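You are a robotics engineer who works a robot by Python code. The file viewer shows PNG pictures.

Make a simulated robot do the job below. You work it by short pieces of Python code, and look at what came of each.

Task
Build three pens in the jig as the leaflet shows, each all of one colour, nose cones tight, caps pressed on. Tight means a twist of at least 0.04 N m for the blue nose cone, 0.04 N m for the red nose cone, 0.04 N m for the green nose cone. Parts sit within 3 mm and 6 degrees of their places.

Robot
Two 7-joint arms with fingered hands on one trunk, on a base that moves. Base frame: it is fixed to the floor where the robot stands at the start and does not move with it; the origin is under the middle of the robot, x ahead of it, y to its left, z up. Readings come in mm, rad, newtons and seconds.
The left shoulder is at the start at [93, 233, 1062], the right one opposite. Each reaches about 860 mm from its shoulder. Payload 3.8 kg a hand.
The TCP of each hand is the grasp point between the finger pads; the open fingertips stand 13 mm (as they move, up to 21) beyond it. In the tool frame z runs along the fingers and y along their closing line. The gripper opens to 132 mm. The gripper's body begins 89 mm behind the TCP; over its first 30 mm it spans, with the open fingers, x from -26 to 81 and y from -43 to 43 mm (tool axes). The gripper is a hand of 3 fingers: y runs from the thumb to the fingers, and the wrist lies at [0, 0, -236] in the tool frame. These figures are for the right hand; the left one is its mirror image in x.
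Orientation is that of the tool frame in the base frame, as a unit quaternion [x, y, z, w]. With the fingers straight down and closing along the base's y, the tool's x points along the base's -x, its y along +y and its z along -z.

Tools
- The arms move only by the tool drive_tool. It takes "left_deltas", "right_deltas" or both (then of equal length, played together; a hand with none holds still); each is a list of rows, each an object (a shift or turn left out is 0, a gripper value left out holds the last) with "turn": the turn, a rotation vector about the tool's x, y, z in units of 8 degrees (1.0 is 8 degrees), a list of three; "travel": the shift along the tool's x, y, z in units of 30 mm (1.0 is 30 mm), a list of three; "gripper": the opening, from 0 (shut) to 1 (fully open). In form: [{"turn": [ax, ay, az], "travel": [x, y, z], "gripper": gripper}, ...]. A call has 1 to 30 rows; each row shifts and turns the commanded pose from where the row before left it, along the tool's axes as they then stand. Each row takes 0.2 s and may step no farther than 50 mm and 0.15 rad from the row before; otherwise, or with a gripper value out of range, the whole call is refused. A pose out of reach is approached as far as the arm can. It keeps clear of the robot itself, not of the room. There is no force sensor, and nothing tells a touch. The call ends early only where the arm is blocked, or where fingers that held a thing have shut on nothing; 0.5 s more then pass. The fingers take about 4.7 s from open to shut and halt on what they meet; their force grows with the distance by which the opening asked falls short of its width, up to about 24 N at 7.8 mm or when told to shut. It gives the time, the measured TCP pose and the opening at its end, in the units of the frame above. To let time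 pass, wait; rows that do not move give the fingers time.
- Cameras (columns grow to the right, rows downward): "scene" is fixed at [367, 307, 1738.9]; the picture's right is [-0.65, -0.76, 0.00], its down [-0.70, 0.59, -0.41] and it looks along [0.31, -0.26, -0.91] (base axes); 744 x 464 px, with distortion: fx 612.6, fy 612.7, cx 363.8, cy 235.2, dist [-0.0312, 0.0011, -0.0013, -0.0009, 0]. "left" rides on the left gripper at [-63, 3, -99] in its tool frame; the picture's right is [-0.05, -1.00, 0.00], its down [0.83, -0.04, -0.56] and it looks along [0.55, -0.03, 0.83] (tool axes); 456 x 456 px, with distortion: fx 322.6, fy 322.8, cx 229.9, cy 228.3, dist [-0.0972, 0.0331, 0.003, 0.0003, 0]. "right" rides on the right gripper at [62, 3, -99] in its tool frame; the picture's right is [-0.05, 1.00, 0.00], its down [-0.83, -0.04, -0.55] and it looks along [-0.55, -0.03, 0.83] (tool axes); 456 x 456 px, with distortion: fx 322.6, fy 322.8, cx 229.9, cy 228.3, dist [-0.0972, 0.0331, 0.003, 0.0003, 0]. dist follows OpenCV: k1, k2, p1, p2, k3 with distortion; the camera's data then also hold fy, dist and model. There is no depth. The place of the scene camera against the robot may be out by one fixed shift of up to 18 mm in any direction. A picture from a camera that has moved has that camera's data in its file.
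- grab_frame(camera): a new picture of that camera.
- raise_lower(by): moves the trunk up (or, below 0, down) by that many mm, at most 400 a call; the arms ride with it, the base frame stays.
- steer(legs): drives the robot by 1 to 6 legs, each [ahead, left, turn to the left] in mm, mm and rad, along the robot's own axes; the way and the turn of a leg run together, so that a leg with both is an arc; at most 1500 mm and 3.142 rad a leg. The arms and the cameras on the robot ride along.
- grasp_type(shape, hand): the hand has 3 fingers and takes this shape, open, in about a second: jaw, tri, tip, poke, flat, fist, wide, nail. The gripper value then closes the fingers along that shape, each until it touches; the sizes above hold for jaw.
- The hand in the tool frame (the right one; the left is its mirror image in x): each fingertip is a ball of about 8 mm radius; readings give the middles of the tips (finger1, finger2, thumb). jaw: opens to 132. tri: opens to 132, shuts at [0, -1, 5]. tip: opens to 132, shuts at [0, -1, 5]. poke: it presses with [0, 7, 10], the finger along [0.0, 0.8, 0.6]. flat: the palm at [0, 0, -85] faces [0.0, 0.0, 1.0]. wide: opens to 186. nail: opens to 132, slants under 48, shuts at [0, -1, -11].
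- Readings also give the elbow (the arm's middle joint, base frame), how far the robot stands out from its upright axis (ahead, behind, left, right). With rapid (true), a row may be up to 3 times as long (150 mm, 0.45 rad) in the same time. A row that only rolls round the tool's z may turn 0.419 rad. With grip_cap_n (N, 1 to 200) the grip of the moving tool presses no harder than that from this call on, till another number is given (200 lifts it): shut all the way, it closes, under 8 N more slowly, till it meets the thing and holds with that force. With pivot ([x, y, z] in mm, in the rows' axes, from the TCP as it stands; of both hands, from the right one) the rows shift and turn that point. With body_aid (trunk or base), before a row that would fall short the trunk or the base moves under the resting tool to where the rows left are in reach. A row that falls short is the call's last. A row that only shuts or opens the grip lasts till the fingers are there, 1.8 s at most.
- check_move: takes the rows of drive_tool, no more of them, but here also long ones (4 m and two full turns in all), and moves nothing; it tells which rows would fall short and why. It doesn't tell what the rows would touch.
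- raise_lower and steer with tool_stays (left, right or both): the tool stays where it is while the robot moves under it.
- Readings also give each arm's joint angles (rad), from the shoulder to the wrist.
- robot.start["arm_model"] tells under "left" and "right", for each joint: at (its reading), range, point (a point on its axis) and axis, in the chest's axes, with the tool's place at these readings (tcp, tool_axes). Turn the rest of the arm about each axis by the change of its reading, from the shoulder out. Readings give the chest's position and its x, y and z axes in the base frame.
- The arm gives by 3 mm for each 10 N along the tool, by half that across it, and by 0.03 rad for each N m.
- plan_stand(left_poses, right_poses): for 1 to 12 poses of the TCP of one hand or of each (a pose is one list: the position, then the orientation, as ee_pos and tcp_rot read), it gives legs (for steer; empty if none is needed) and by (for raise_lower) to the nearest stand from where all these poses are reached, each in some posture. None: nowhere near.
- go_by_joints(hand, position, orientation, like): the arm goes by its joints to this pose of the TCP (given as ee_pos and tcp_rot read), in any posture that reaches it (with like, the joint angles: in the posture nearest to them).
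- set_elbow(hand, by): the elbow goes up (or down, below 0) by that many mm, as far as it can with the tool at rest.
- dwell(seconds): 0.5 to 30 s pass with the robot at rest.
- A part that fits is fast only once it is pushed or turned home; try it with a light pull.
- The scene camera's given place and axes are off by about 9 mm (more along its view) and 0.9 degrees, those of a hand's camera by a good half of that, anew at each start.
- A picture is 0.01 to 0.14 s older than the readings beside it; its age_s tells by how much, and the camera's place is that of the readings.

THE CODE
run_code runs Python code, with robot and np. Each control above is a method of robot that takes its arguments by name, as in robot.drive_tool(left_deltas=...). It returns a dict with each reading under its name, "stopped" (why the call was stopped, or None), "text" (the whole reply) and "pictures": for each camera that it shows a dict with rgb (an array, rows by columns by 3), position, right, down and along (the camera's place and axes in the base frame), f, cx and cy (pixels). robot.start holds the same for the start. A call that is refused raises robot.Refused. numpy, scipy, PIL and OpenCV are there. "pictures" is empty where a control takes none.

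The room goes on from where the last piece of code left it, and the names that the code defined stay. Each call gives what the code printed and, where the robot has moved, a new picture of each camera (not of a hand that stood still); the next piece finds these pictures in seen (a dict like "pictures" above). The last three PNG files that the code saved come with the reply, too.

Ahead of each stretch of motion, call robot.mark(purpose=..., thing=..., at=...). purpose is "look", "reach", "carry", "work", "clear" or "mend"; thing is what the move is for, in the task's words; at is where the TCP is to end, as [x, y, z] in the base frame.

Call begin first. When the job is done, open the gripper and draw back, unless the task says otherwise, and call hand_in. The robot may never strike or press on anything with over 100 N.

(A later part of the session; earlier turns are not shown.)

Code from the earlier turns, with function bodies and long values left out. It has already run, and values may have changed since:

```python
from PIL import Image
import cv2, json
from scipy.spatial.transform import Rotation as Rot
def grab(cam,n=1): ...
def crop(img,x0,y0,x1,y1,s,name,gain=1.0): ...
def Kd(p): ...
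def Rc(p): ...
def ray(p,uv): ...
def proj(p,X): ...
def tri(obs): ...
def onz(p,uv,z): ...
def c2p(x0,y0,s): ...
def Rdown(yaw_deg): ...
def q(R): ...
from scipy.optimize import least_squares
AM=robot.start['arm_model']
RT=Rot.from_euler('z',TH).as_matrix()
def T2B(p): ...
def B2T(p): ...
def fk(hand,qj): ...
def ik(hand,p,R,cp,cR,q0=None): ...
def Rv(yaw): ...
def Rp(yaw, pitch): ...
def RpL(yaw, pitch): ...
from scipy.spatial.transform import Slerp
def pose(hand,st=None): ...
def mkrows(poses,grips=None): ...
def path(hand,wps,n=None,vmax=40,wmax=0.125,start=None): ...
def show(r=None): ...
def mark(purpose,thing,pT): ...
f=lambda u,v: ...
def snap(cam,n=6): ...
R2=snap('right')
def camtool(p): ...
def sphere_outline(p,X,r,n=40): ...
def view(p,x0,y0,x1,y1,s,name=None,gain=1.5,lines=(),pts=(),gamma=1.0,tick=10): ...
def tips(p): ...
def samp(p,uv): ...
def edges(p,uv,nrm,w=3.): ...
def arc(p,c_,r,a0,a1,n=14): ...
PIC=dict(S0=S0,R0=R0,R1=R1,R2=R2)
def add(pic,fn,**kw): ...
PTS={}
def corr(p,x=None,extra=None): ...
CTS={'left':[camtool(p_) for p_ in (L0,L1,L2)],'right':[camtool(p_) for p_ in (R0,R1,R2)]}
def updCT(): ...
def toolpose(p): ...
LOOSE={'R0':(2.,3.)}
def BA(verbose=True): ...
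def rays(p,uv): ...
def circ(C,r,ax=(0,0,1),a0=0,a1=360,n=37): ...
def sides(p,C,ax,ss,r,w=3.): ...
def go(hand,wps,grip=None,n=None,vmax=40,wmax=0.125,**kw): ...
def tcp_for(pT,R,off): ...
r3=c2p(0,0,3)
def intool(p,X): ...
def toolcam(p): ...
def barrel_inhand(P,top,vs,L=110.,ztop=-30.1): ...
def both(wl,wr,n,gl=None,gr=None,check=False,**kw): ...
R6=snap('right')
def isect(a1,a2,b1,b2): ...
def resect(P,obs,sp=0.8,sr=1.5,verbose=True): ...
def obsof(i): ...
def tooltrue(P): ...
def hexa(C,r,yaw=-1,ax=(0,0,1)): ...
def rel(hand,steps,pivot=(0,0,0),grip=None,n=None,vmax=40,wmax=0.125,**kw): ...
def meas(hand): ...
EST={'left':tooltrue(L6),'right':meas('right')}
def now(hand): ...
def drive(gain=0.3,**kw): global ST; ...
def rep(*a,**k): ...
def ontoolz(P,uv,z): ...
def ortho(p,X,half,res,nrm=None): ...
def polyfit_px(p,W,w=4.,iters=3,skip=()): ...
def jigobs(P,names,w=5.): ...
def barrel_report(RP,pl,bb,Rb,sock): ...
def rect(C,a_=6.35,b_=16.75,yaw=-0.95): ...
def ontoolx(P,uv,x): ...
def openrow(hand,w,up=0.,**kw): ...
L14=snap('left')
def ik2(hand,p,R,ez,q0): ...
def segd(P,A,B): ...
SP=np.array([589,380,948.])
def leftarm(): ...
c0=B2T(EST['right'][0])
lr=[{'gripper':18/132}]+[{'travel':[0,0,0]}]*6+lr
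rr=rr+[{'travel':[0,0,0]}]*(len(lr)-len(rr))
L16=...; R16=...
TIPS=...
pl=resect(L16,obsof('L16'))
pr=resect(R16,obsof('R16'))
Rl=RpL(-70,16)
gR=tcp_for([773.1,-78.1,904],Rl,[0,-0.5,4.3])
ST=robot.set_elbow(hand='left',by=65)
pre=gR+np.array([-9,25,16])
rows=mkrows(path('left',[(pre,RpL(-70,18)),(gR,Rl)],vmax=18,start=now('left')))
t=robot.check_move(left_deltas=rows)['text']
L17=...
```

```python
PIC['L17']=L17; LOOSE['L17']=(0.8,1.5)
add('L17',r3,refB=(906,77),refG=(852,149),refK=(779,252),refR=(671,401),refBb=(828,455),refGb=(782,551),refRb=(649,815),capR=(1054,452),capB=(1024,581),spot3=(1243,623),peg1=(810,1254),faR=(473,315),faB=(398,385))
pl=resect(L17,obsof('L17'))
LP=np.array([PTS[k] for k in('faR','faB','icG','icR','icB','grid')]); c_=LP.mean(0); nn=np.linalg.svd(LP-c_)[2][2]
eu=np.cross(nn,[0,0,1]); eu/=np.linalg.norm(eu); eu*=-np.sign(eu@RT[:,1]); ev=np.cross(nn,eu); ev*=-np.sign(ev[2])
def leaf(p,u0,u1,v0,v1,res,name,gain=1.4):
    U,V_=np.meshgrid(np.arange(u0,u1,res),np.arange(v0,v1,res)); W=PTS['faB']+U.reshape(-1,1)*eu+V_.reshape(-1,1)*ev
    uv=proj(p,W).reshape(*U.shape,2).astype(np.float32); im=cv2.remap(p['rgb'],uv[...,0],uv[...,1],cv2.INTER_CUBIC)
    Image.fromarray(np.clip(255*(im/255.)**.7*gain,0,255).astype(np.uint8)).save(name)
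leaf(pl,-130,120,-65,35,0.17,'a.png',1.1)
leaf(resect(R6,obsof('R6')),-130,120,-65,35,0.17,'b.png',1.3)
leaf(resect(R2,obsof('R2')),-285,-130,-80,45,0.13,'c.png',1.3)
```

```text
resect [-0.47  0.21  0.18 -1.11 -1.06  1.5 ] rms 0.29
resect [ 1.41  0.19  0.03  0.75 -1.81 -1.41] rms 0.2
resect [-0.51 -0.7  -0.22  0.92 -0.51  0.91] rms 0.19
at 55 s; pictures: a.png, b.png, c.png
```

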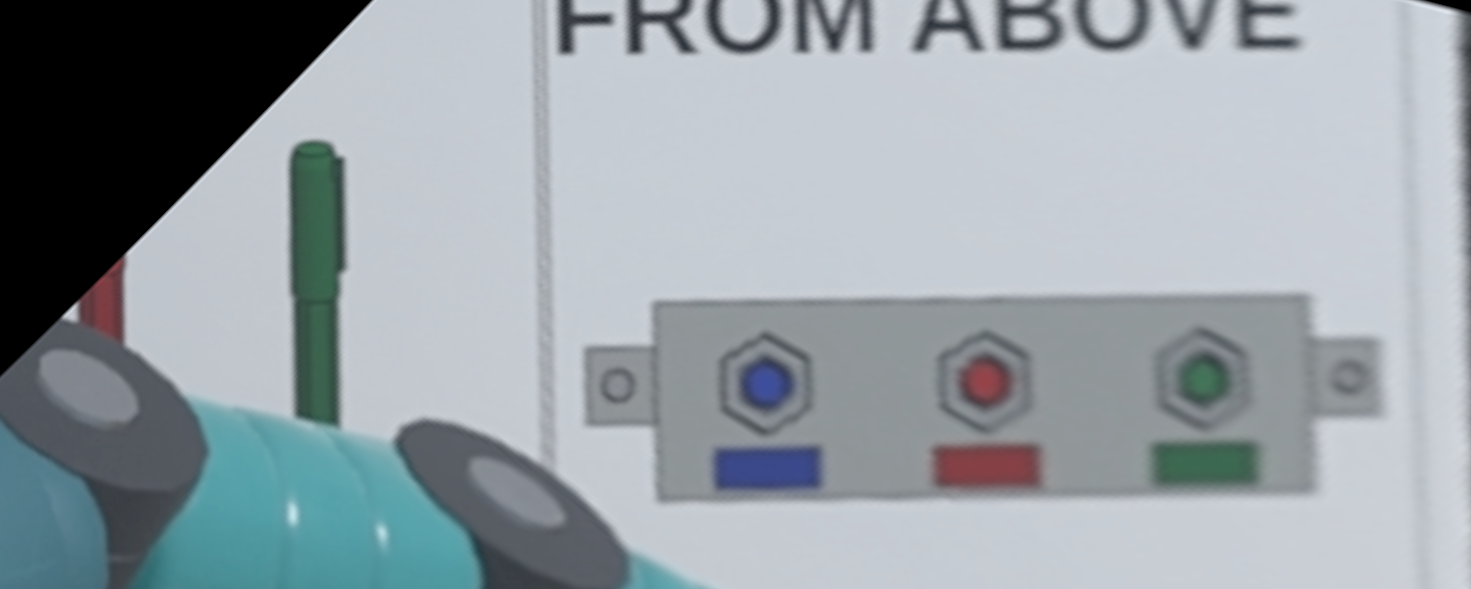

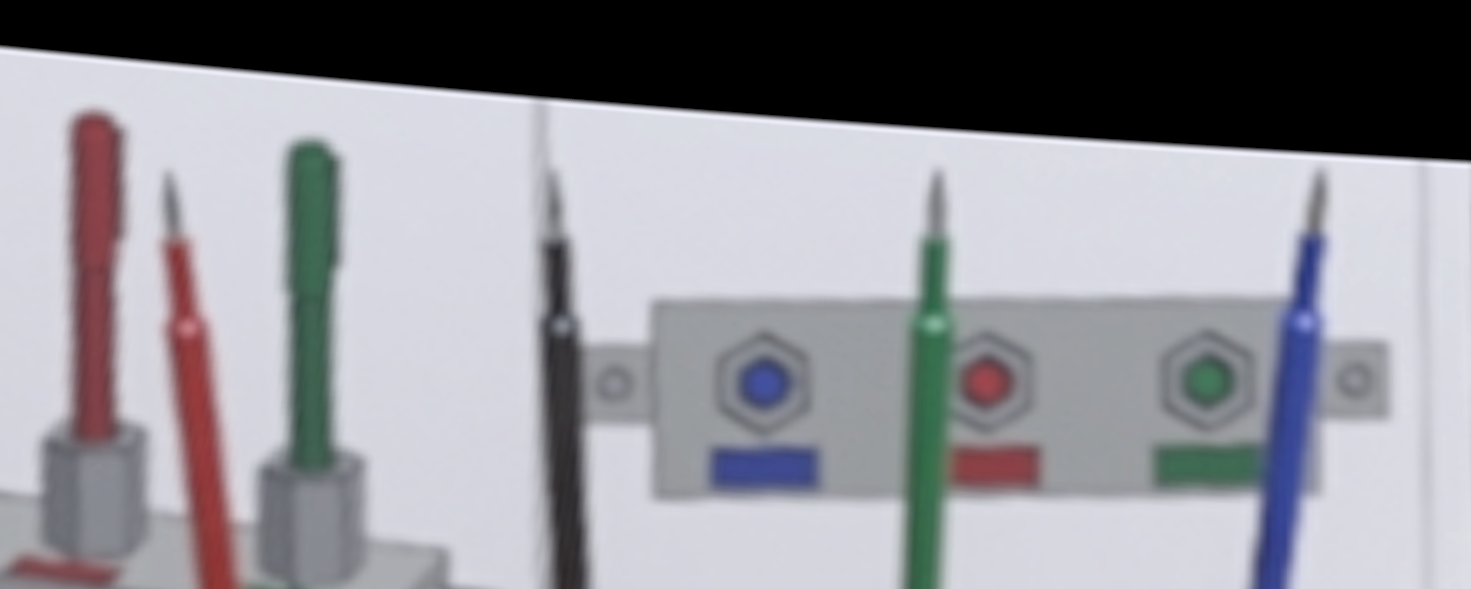

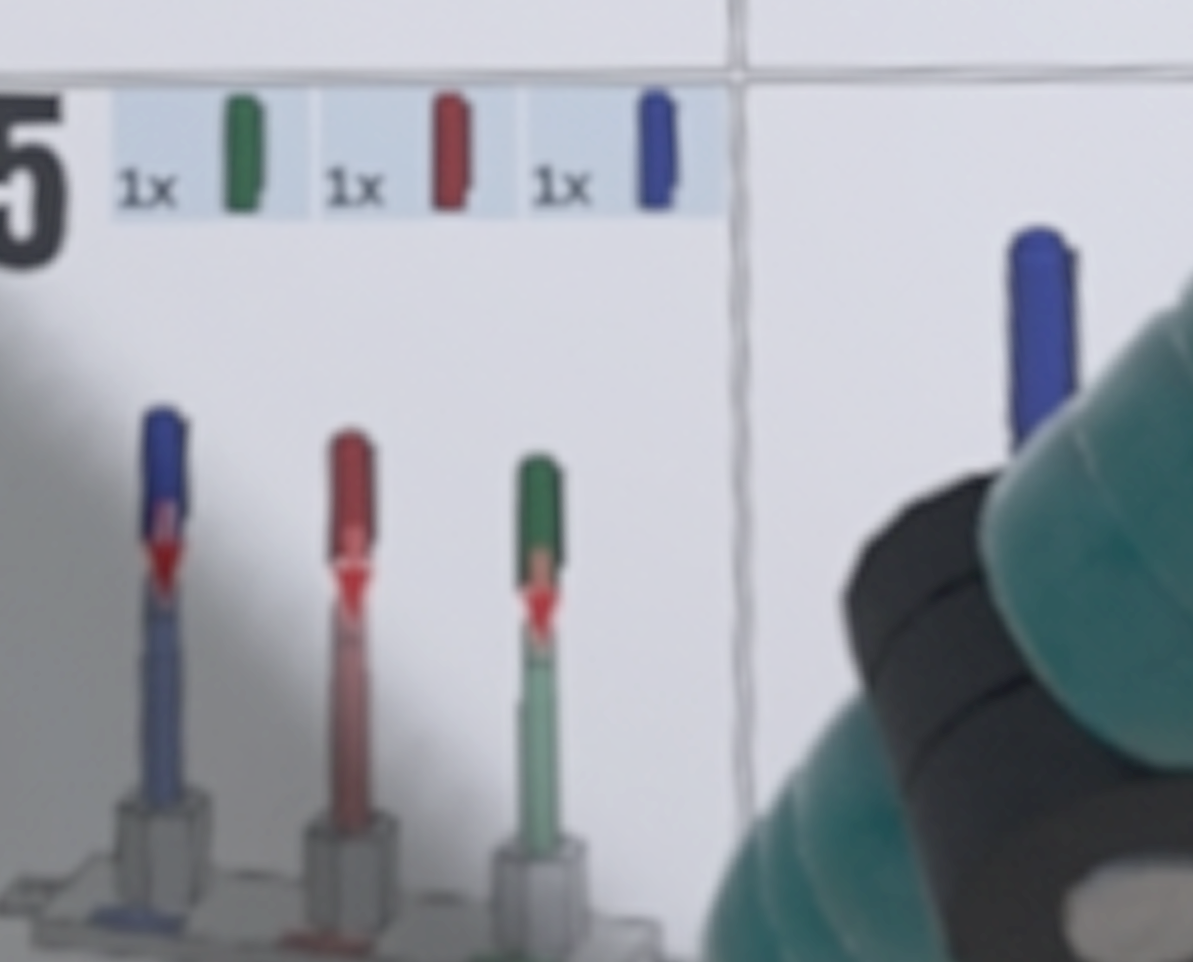

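```python
EST['left']=tooltrue(L17); print(B2T(EST['left'][0]))
mark('reach','red refill',gR)
ST=robot.set_elbow(hand='left',by=38); print(ST['stopped']); leftarm(); print(B2T(meas('left')[0]-EST['left'][0]))
rows=mkrows(path('left',[(gR,Rl)],vmax=12,start=now('left'))); t=robot.check_move(left_deltas=rows)['text']; print(t)
if t.startswith('every'):
    go('left',[(gR,Rl)],vmax=12); leftarm()
    L18=snap('left')
    view(L18,0,0,456,456,3,'b.png',gain=1.2,gamma=0.8,pts=proj(corr(L18),np.array(list(PTS.values()))),tick=20)
```

```text
[762.95 -48.61 921.14]
None
left q [1.941, 0.785, -1.445, 1.679, -2.173, 0.175, -0.969] elbow [ 583.37  440.45 1046.3 ] wrist [686.17 161.89 996.21] axis-to-spindle 91
[-0.58 -0.27  0.33]
every row is in reach
left fingertips at the last pose, as now bent (base frame): [[775.0, 170.0, 915.0], [771.0, 176.0, 892.0], [745.0, 152.0, 904.0]]
NOTE ["left joints allow a turn about the tool's z of: [2.618, -5.411]"]
t=57.9 left cmd [772.16 -74.04 905.19] meas-cmd [0.11 0.31 0.47] rot(mrad) [ 0.76 -2.95  7.13] w=17.5 tips [[-11.5, 17.3, 5.6], [11.3, 17.1, 5.3], [-0.1, -18.3, 3.7]] stopped=None
left q [1.855, 0.682, -1.372, 1.581, -2.255, 0.175, -0.988] elbow [ 587.76  415.2  1016.3 ] wrist [691.96 138.78 969.87] axis-to-spindle 61
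at 58 s; pictures: scene, left, b.png
```

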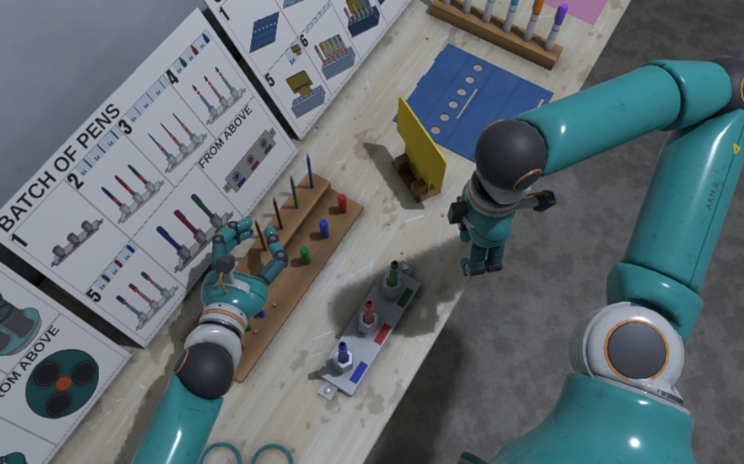

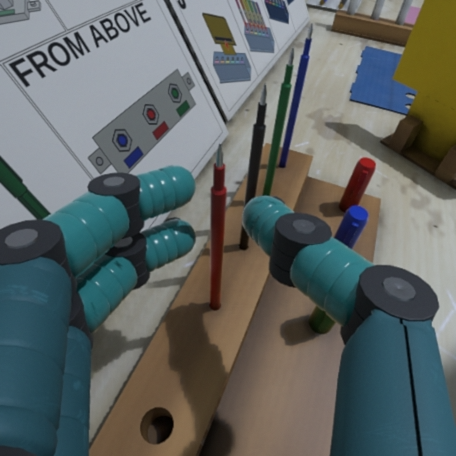

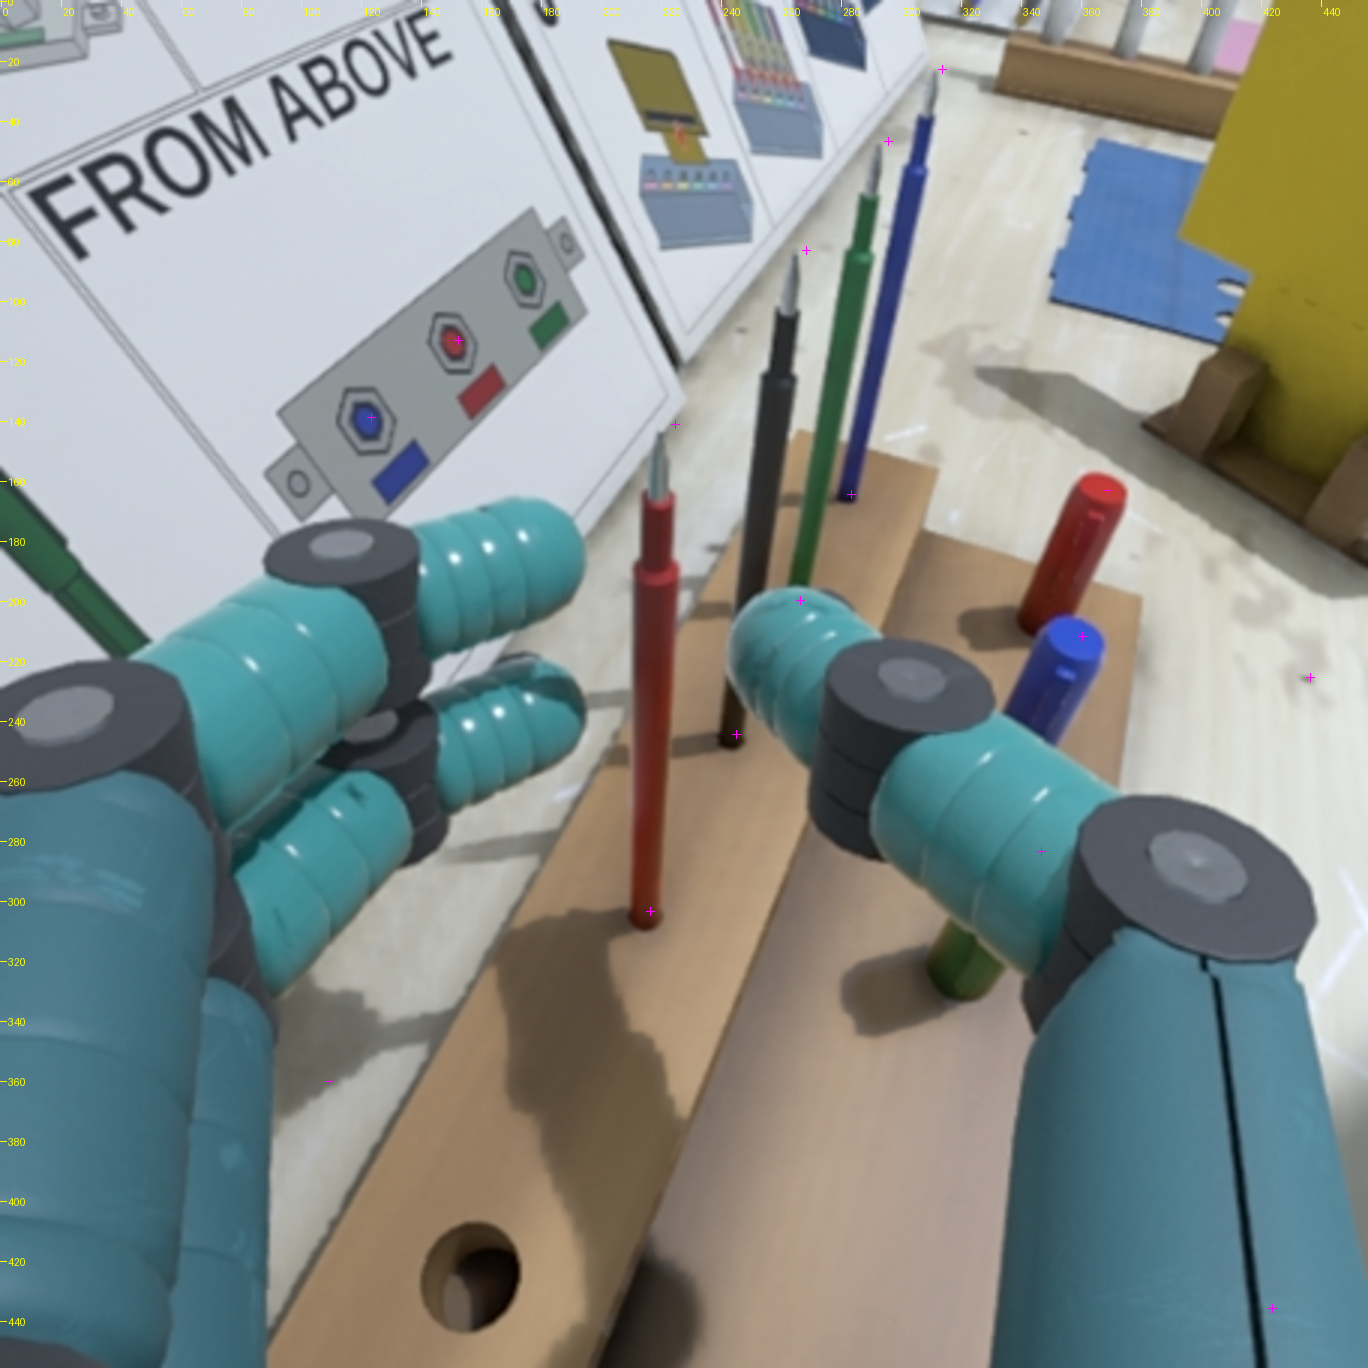

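```python
PIC['L18']=L18; LOOSE['L18']=(0.8,1.5)
add('L18',r3,refB=(935,72),refG=(879,144),refK=(795,255),refR=(661,431),refBb=(847,497),refKb=(731,740),refRb=(646,915),capR=(1103,492),capB=(1075,639),spot3=(1304,678),faR=(453,342),faB=(367,421))
CTS['left']+=[camtool(L17),camtool(L18)]; updCT(); BA(False)
pl=resect(L18,obsof('L18')); P_,R_=tooltrue(L18); print(B2T(P_))
def rod_in_tool(P_,R_,A,B):
    a_,b_=R_.T@(A-P_),R_.T@(B-P_); return np.array([a_+(b_-a_)*(x-a_[0])/(b_[0]-a_[0]) for x in (-12,0,12)]),a_
print(rod_in_tool(P_,R_,PTS['refR'],PTS['refRb']),toolcam(L18)['position'])
```

```text
scene [-1.6   5.18  3.03 16.52 16.86 16.27] +- [2.32 2.29 1.33 2.44 2.48 1.57]
left [ 5.17 -0.85 -2.01 -4.77 -1.86  1.12] +- [0.33 0.29 0.38 1.88 1.94 1.55]
right [-3.88 -0.64  4.49 -8.04  2.28  2.8 ] +- [0.23 0.23 0.36 1.44 1.52 1.5 ]
S0 rms 0.21 [-0.    0.   -0.   -0.01 -0.   -0.02] [('refG', [-0.2, -1.0])]
R0 rms 0.22 [-0.58 -0.27  1.26  0.29  1.64  1.91] []
R1 rms 0.25 [-0.31  0.34 -0.   -0.71  1.51  0.46] [('refK', [-0.2, 0.9])]
R2 rms 0.21 [-0.51 -0.53 -0.22  0.57 -0.5   0.67] []
R3 rms 0.19 [ 0.14  0.73 -0.2   0.13 -0.61 -0.58] []
R6 rms 0.19 [ 1.42  0.17  0.07  0.8  -1.59 -1.09] []
L6 rms 0.24 [ 0.52 -0.57  0.24 -0.41  1.43 -0.44] []
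R9 rms 0.18 [ 0.05  0.81 -0.64 -1.21 -0.96 -1.82] []
R11 rms 0.09 [ 0.56  0.09 -0.1   0.29 -0.43  0.39] []
R12 rms 0.04 [ 0.18 -1.03 -0.54 -0.7  -0.1   0.05] []
R13 rms 0.13 [-0.15  1.29 -0.3   1.    1.62 -0.85] []
R14 rms 0.08 [-0.42  0.55 -0.52  0.63  0.43  0.05] []
L16 rms 0.30 [-0.05 -1.06  0.96 -0.05  0.07  0.29] [('spot3', [-0.8, 0.8])]
R16 rms 0.37 [-0.46 -0.43  0.77  0.18  0.32  1.28] [('capG', [-1.0, 0.4])]
L17 rms 0.21 [-0.05  0.4   0.02 -0.9  -0.58  1.39] []
L18 rms 0.22 [-0.44 -0.8   0.44  0.82 -0.61 -1.08] []
tip r 8.06 dt [[-1.1, -0.0, -0.2], [0.9, -0.1, 0.5], [0.2, 0.2, 0.1], [-0.4, 0.2, -0.3], [0.3, 0.1, 0.1], [0.2, 0.3, 0.3], [-1.1, -0.1, -0.2], [0.2, -0.6, 0.2], [-0.4, -0.0, -0.2], [0.9, -0.1, -0.2], [-1.1, 0.3, 0.2], [-0.2, -0.2, -0.1], [0.3, -0.4, -0.1], [0.1, -0.2, -0.0], [-0.5, 1.0, 0.3]]
resect [-0.45 -0.8   0.45  0.88 -0.66 -1.11] rms 0.22
[771.86 -74.18 906.04]
(array([[-12.  ,  -0.19,   0.73],
       [  0.  ,  -0.14,   4.15],
       [ 12.  ,  -0.08,   7.57]]), array([-31.68,  -0.29,  -4.88])) [ -64.99   -1.66 -100.55]
at 58 s; pictures: none, as the robot has not moved
```

```python
EST['left']=tooltrue(L18)
mark('reach','red refill',gR)
drive(left_deltas=[{'travel':[0,0.2/30,0],'gripper':0}],grip_cap_n=6,gain=0); leftarm()
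ST=robot.dwell(seconds=1.5); print(ST['clock'],ST['left_gripper_width'],ST['left_fingertips']); leftarm()
L19=snap('left')
view(L19,140,120,310,330,6,'b.png',gain=1.2,gamma=0.8)
```

```text
NOTE ["left joints allow a turn about the tool's z of: [2.618, -5.411]"]
t=59.0 left cmd [772.05 -74.11 906.04] meas-cmd [ 0.02  0.36 -0.49] rot(mrad) [-0.3   1.03  0.41] w=0.0 tips [[-12.2, 10.5, 6.0], [11.9, 10.0, 5.6], [-0.5, -7.5, 4.1]] stopped=None
left q [1.855, 0.682, -1.372, 1.581, -2.255, 0.175, -0.988] elbow [ 587.76  415.2  1016.3 ] wrist [691.99 138.89 969.87] axis-to-spindle 60
60.5 0.0 [[-12.2, 10.5, 6.0], [11.9, 10.0, 5.6], [-0.5, -7.5, 4.1]]
left q [1.855, 0.682, -1.374, 1.581, -2.253, 0.175, -0.988] elbow [ 587.76  415.2  1016.3 ] wrist [691.9  138.95 969.23] axis-to-spindle 60
at 60 s; pictures: scene, left, b.png
```

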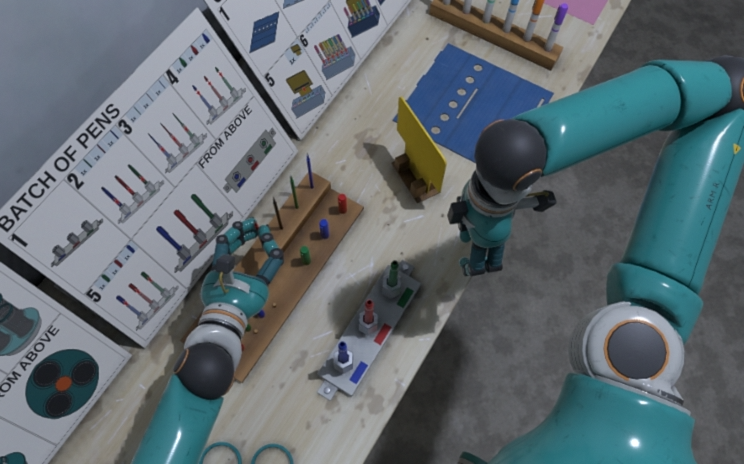

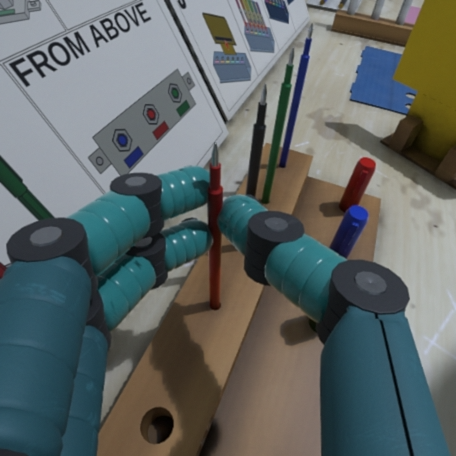

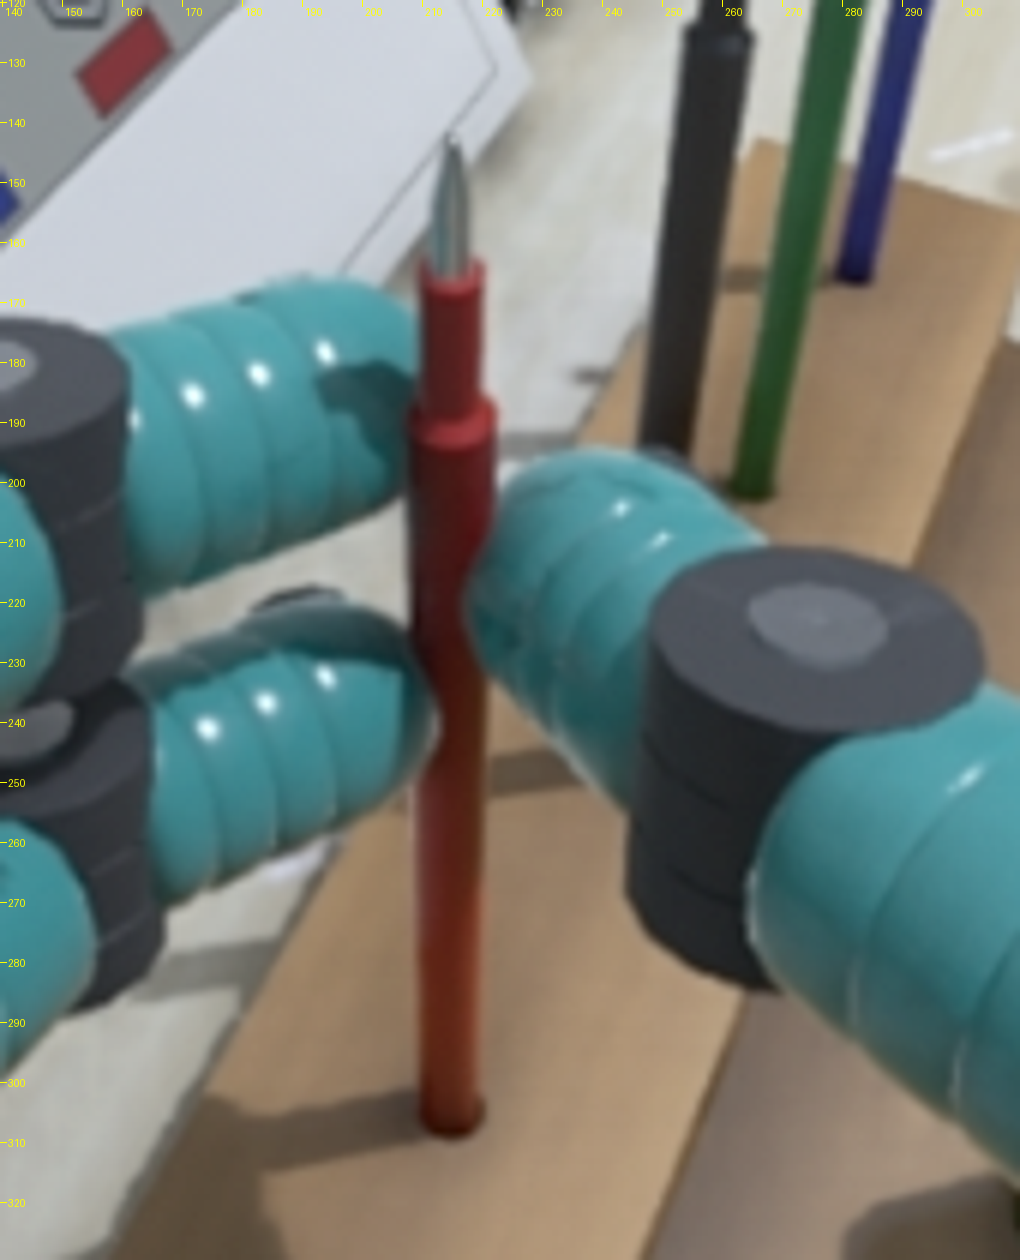

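```python
def simarm(hand,ps,q0,k=0.0):
    """predict joints by least joint motion along the poses"""
    cp=np.array(ST['chest position']); cR=np.array(ST['chest axes']).T; x=np.array(q0,float); lo,hi=np.array(AM[hand]['range']).T; out=[]
    for P_,R_ in ps[1:]:
        xp=x.copy()
        def f_(y):
            a_,b_,_=fk(hand,y); return np.r_[cR@a_+cp-P_,200*Rot.from_matrix(cR@b_@R_.T).as_rotvec(),2*(y-xp)]
        x=least_squares(f_,np.clip(x,lo+1e-4,hi-1e-4),bounds=(lo,hi)).x; pts=fk(hand,x)[2]; sh,el,wr=[B2T(cR@pts[i]+cp) for i in (1,3,5)]
        out.append((x,el,min(segd(SP,sh,el),segd(SP,el,wr))))
    return out
o=simarm('left',path('left',[(gR,Rl)],vmax=12,start=tooltrue(L17)),[1.941,0.785,-1.445,1.679,-2.173,0.175,-0.969]); print(o[-1])
o=simarm('left',path('left',[(pre,RpL(-70,18))],vmax=18,start=tooltrue(L16)),[1.967,0.976,-1.269,1.871,-1.717,0.456,-1.328]); print(o[-1])
up=B2T(EST['left'][0])+[0,0,55]
mark('carry','red refill',up)
go('left',[(up,None)],vmax=11); leftarm()
L20=snap('left'); R20=snap('right'); S20=snap('scene')
view(L20,140,120,310,380,5,'b.png',gain=1.2,gamma=0.8)
view(R20,100,330,200,456,8,'a.png',gain=1.3,gamma=0.8)
```

```text
(array([ 1.88,  0.68, -1.4 ,  1.57, -2.24,  0.15, -0.99]), array([ 589.02,  415.06, 1018.82]), np.float64(65.77329975050206))
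(array([ 1.81,  0.75, -1.26,  1.67, -2.  ,  0.29, -1.26]), array([ 581.31,  441.84, 1008.61]), np.float64(59.412579458053784))
NOTE ["left joints allow a turn about the tool's z of: [2.793, -5.236]"]
t=62.4 left cmd [772.05 -74.11 961.04] meas-cmd [-0.04  0.84 -1.1 ] rot(mrad) [-0.1   0.94 -1.3 ] w=0.0 tips [[-12.2, 10.5, 6.0], [11.9, 10.0, 5.6], [-0.5, -7.5, 4.1]] stopped=None
left q [1.997, 0.731, -1.415, 1.614, -2.124, 0.187, -0.983] elbow [ 591.51  416.73 1060.  ] wrist [ 692.79  139.54 1024.67] axis-to-spindle 109
at 62 s; pictures: scene, left, b.png, a.png
```

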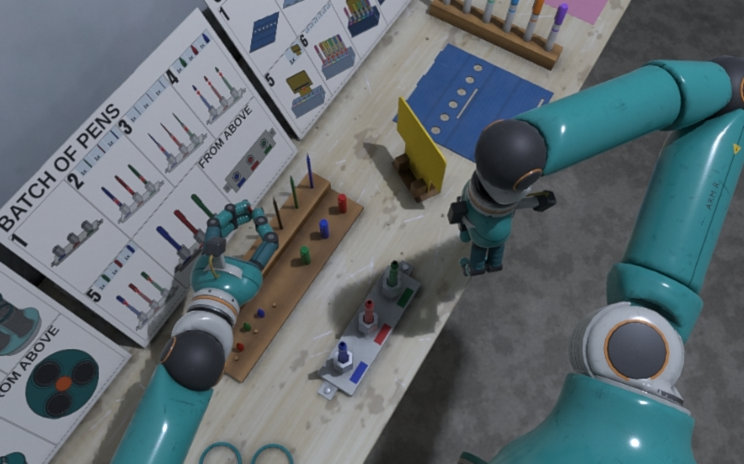

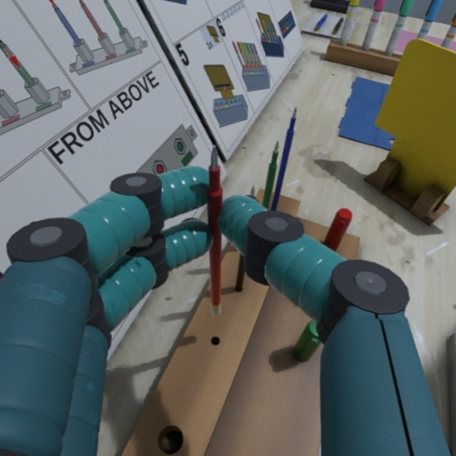

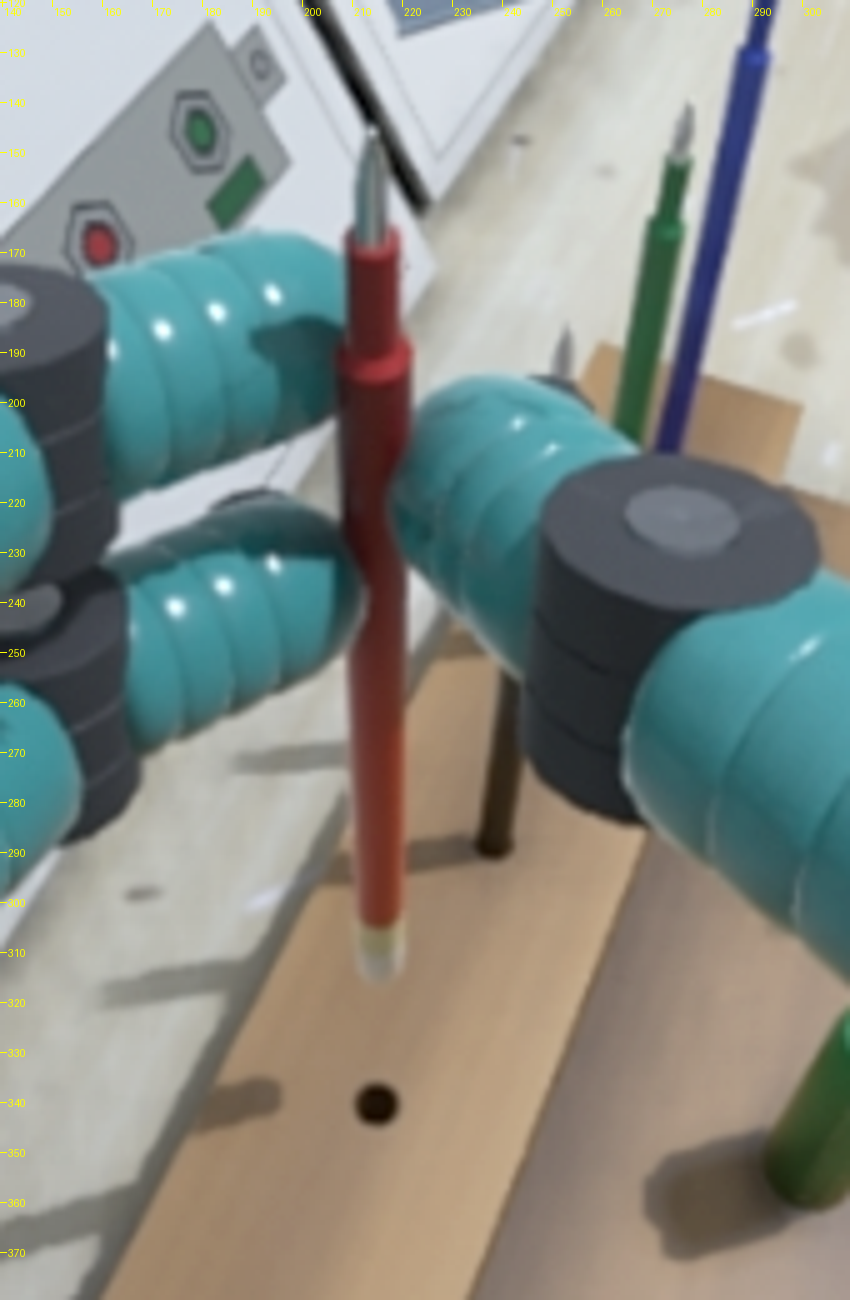

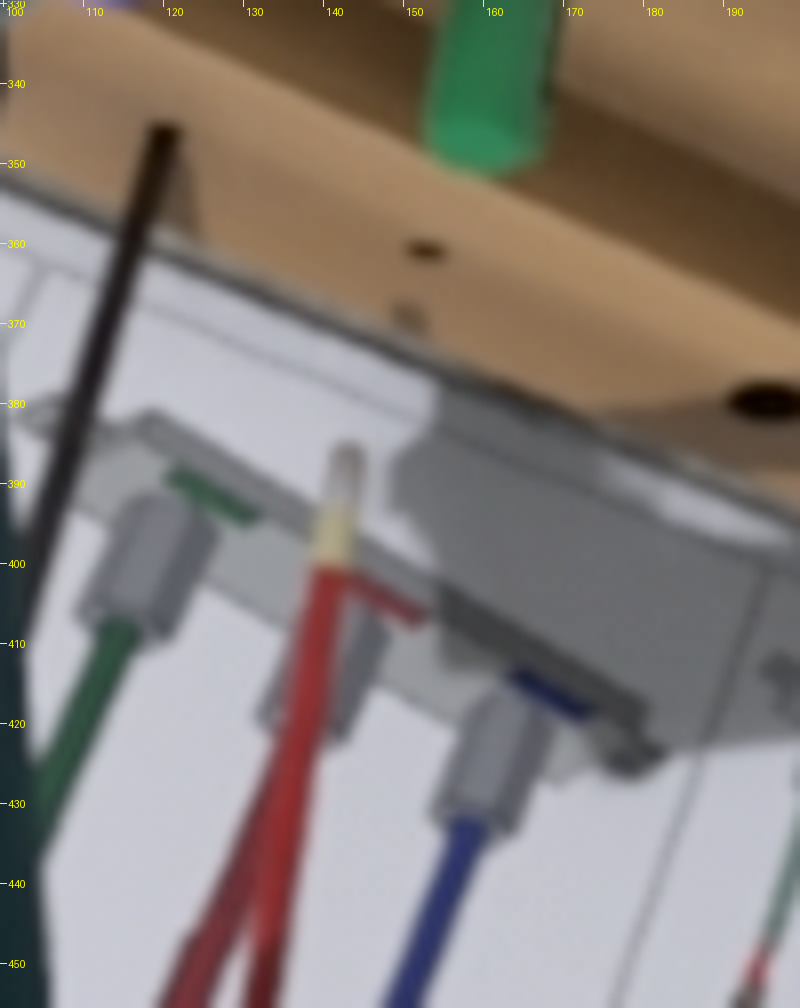

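```python
v5=c2p(140,120,5); v8=c2p(100,330,8)
pl=resect(L20,dict(refRb=v5(377,1104),faR=v5(100,243),refG=v5(690,101),refK=v5(568,324),refKb=v5(493,843)))
pr=resect(R20,dict(refRb=v8(425,250),refKb=v8(163,132),**jigobs(R20,['labG'],3)))
X,e=tri([(pl,v5(380,961)),(pr,v8(348,450))]); P_,R_=tooltrue(L20); rb=R_.T@(X-P_); print('bottom',B2T(X),e,'tool',B2T(P_),'in tool',rb)
rt=ontoolx(L20,v5(372,126),-31.5); print('tip in tool',rt,'length',np.linalg.norm(rt-rb),'axis',B2T(R_@(rt-rb))/np.linalg.norm(rt-rb))
def upright(Rnom,axis_tool):
    a_=Rnom@axis_tool/np.linalg.norm(axis_tool); v=np.cross(a_,[0,0,1]); return Rot.from_rotvec(v/np.linalg.norm(v)*np.arcsin(np.linalg.norm(v))).as_matrix()@Rnom
for yaw in (-75,-65):
    Rt=upright(RpL(yaw,16),rt-rb); g_=tcp_for([570.7,-59.7,930],Rt,rb); c0=B2T(P_)
    ps=path('left',[((c0+g_)/2+[0,0,25],Slerp([0,1],Rot.from_matrix([R_,Rt]))(.5).as_matrix()),(g_,Rt),(g_-[0,0,80],None)],vmax=30,start=(P_,R_))
    o=simarm('left',ps,ST['left_joint angles']); print(yaw,g_,[round(x[2]) for x in o],o[-1]); print(robot.check_move(left_deltas=mkrows(ps))['text'].split('\n')[0])
```

```text
resect [ 0.51 -0.28  0.1  -0.87 -0.13  1.51] rms 0.26
  labG [-0.18  0.51] 0.05;
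resect [-0.46 -0.58  0.45  0.35 -1.44  3.32] rms 0.22
bottom [775.45 -82.66 864.29] [0.26, 0.26] tool [772.5  -73.88 959.93] in tool [89.42 -0.51 35.17]
tip in tool [-31.5    1.55  -5.9 ] length 127.71735420168228 axis [-0.    0.05  1.  ]
-75 [ 568.53  -55.58 1025.97] [110, 113, 118, 123, 126, 127, 126, 125, 125, 126, 126, 111, 87, 69, 60] (array([ 1.75,  0.77, -1.19,  2.3 , -2.63,  0.73, -0.6 ]), array([576.5 , 450.55, 995.48]), np.float64(60.07337749121989))
every row is in reach
-65 [ 567.84  -56.02 1025.97] [108, 106, 107, 109, 111, 111, 110, 109, 108, 108, 107, 93, 70, 53, 46] (array([ 1.75,  0.67, -1.2 ,  2.37, -2.81,  1.02, -0.42]), array([581.65, 422.01, 983.51]), np.float64(45.70452018564504))
every row is in reach
at 62 s; pictures: scene
```

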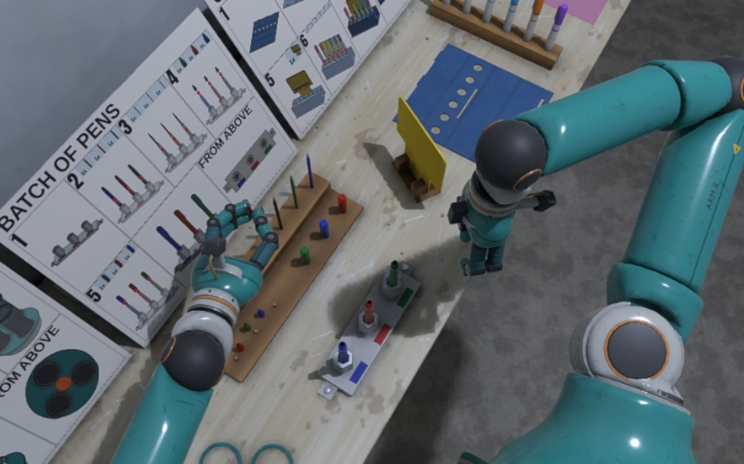

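```python
Rt=upright(RpL(-88,16),rt-rb); g_=tcp_for([570.7,-59.7,930],Rt,rb); c0=B2T(P_); EST['left']=(P_,R_)
mid=((c0+g_)/2+[0,0,25],Slerp([0,1],Rot.from_matrix([R_,Rt]))(.5).as_matrix())
ps=path('left',[mid,(g_,Rt),(g_-[0,0,80],None)],vmax=30,start=(P_,R_))
o=simarm('left',ps,ST['left_joint angles']); print([round(x[2]) for x in o],o[-1]); t=robot.check_move(left_deltas=mkrows(ps))['text']
assert t.startswith('every'),t
mark('carry','red refill',g_)
go('left',[mid,(g_,Rt)],vmax=26); leftarm()
L21=snap('left'); R21=snap('right')
view(L21,0,0,456,456,3,'b.png',gain=1.2,gamma=0.8,pts=proj(corr(L21),np.array(list(PTS.values()))),tick=20)
view(R21,260,330,345,456,10,'a.png',gain=1.3,gamma=0.8)
view(L21,185,280,245,350,16,'c.png',gain=1.2,gamma=0.8)
```

```text
[115, 125, 140, 152, 160, 164, 164, 163, 166, 174, 158, 128, 104, 93] (array([ 1.9 ,  0.86, -1.35,  2.17, -2.27,  0.32, -0.92]), array([ 576.73,  466.05, 1046.18]), np.float64(92.50415114077444))
NOTE ["left joints allow a turn about the tool's z of: [2.967, -4.887]"]
t=65.1 left cmd [ 569.51  -55.19 1025.97] meas-cmd [ 0.82  1.47 -0.59] rot(mrad) [-3.47  1.84 -3.75] w=0.0 tips [[-11.9, 8.9, 5.5], [12.0, 9.2, 5.3], [0.3, -9.1, 4.7]] stopped=None
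left q [2.192, 0.948, -1.421, 2.169, -2.028, 0.241, -0.902] elbow [ 565.01  467.67 1135.6 ] wrist [ 561.17  170.89 1100.37] axis-to-spindle 177
at 65 s; pictures: scene, left, b.png, a.png, c.png
```

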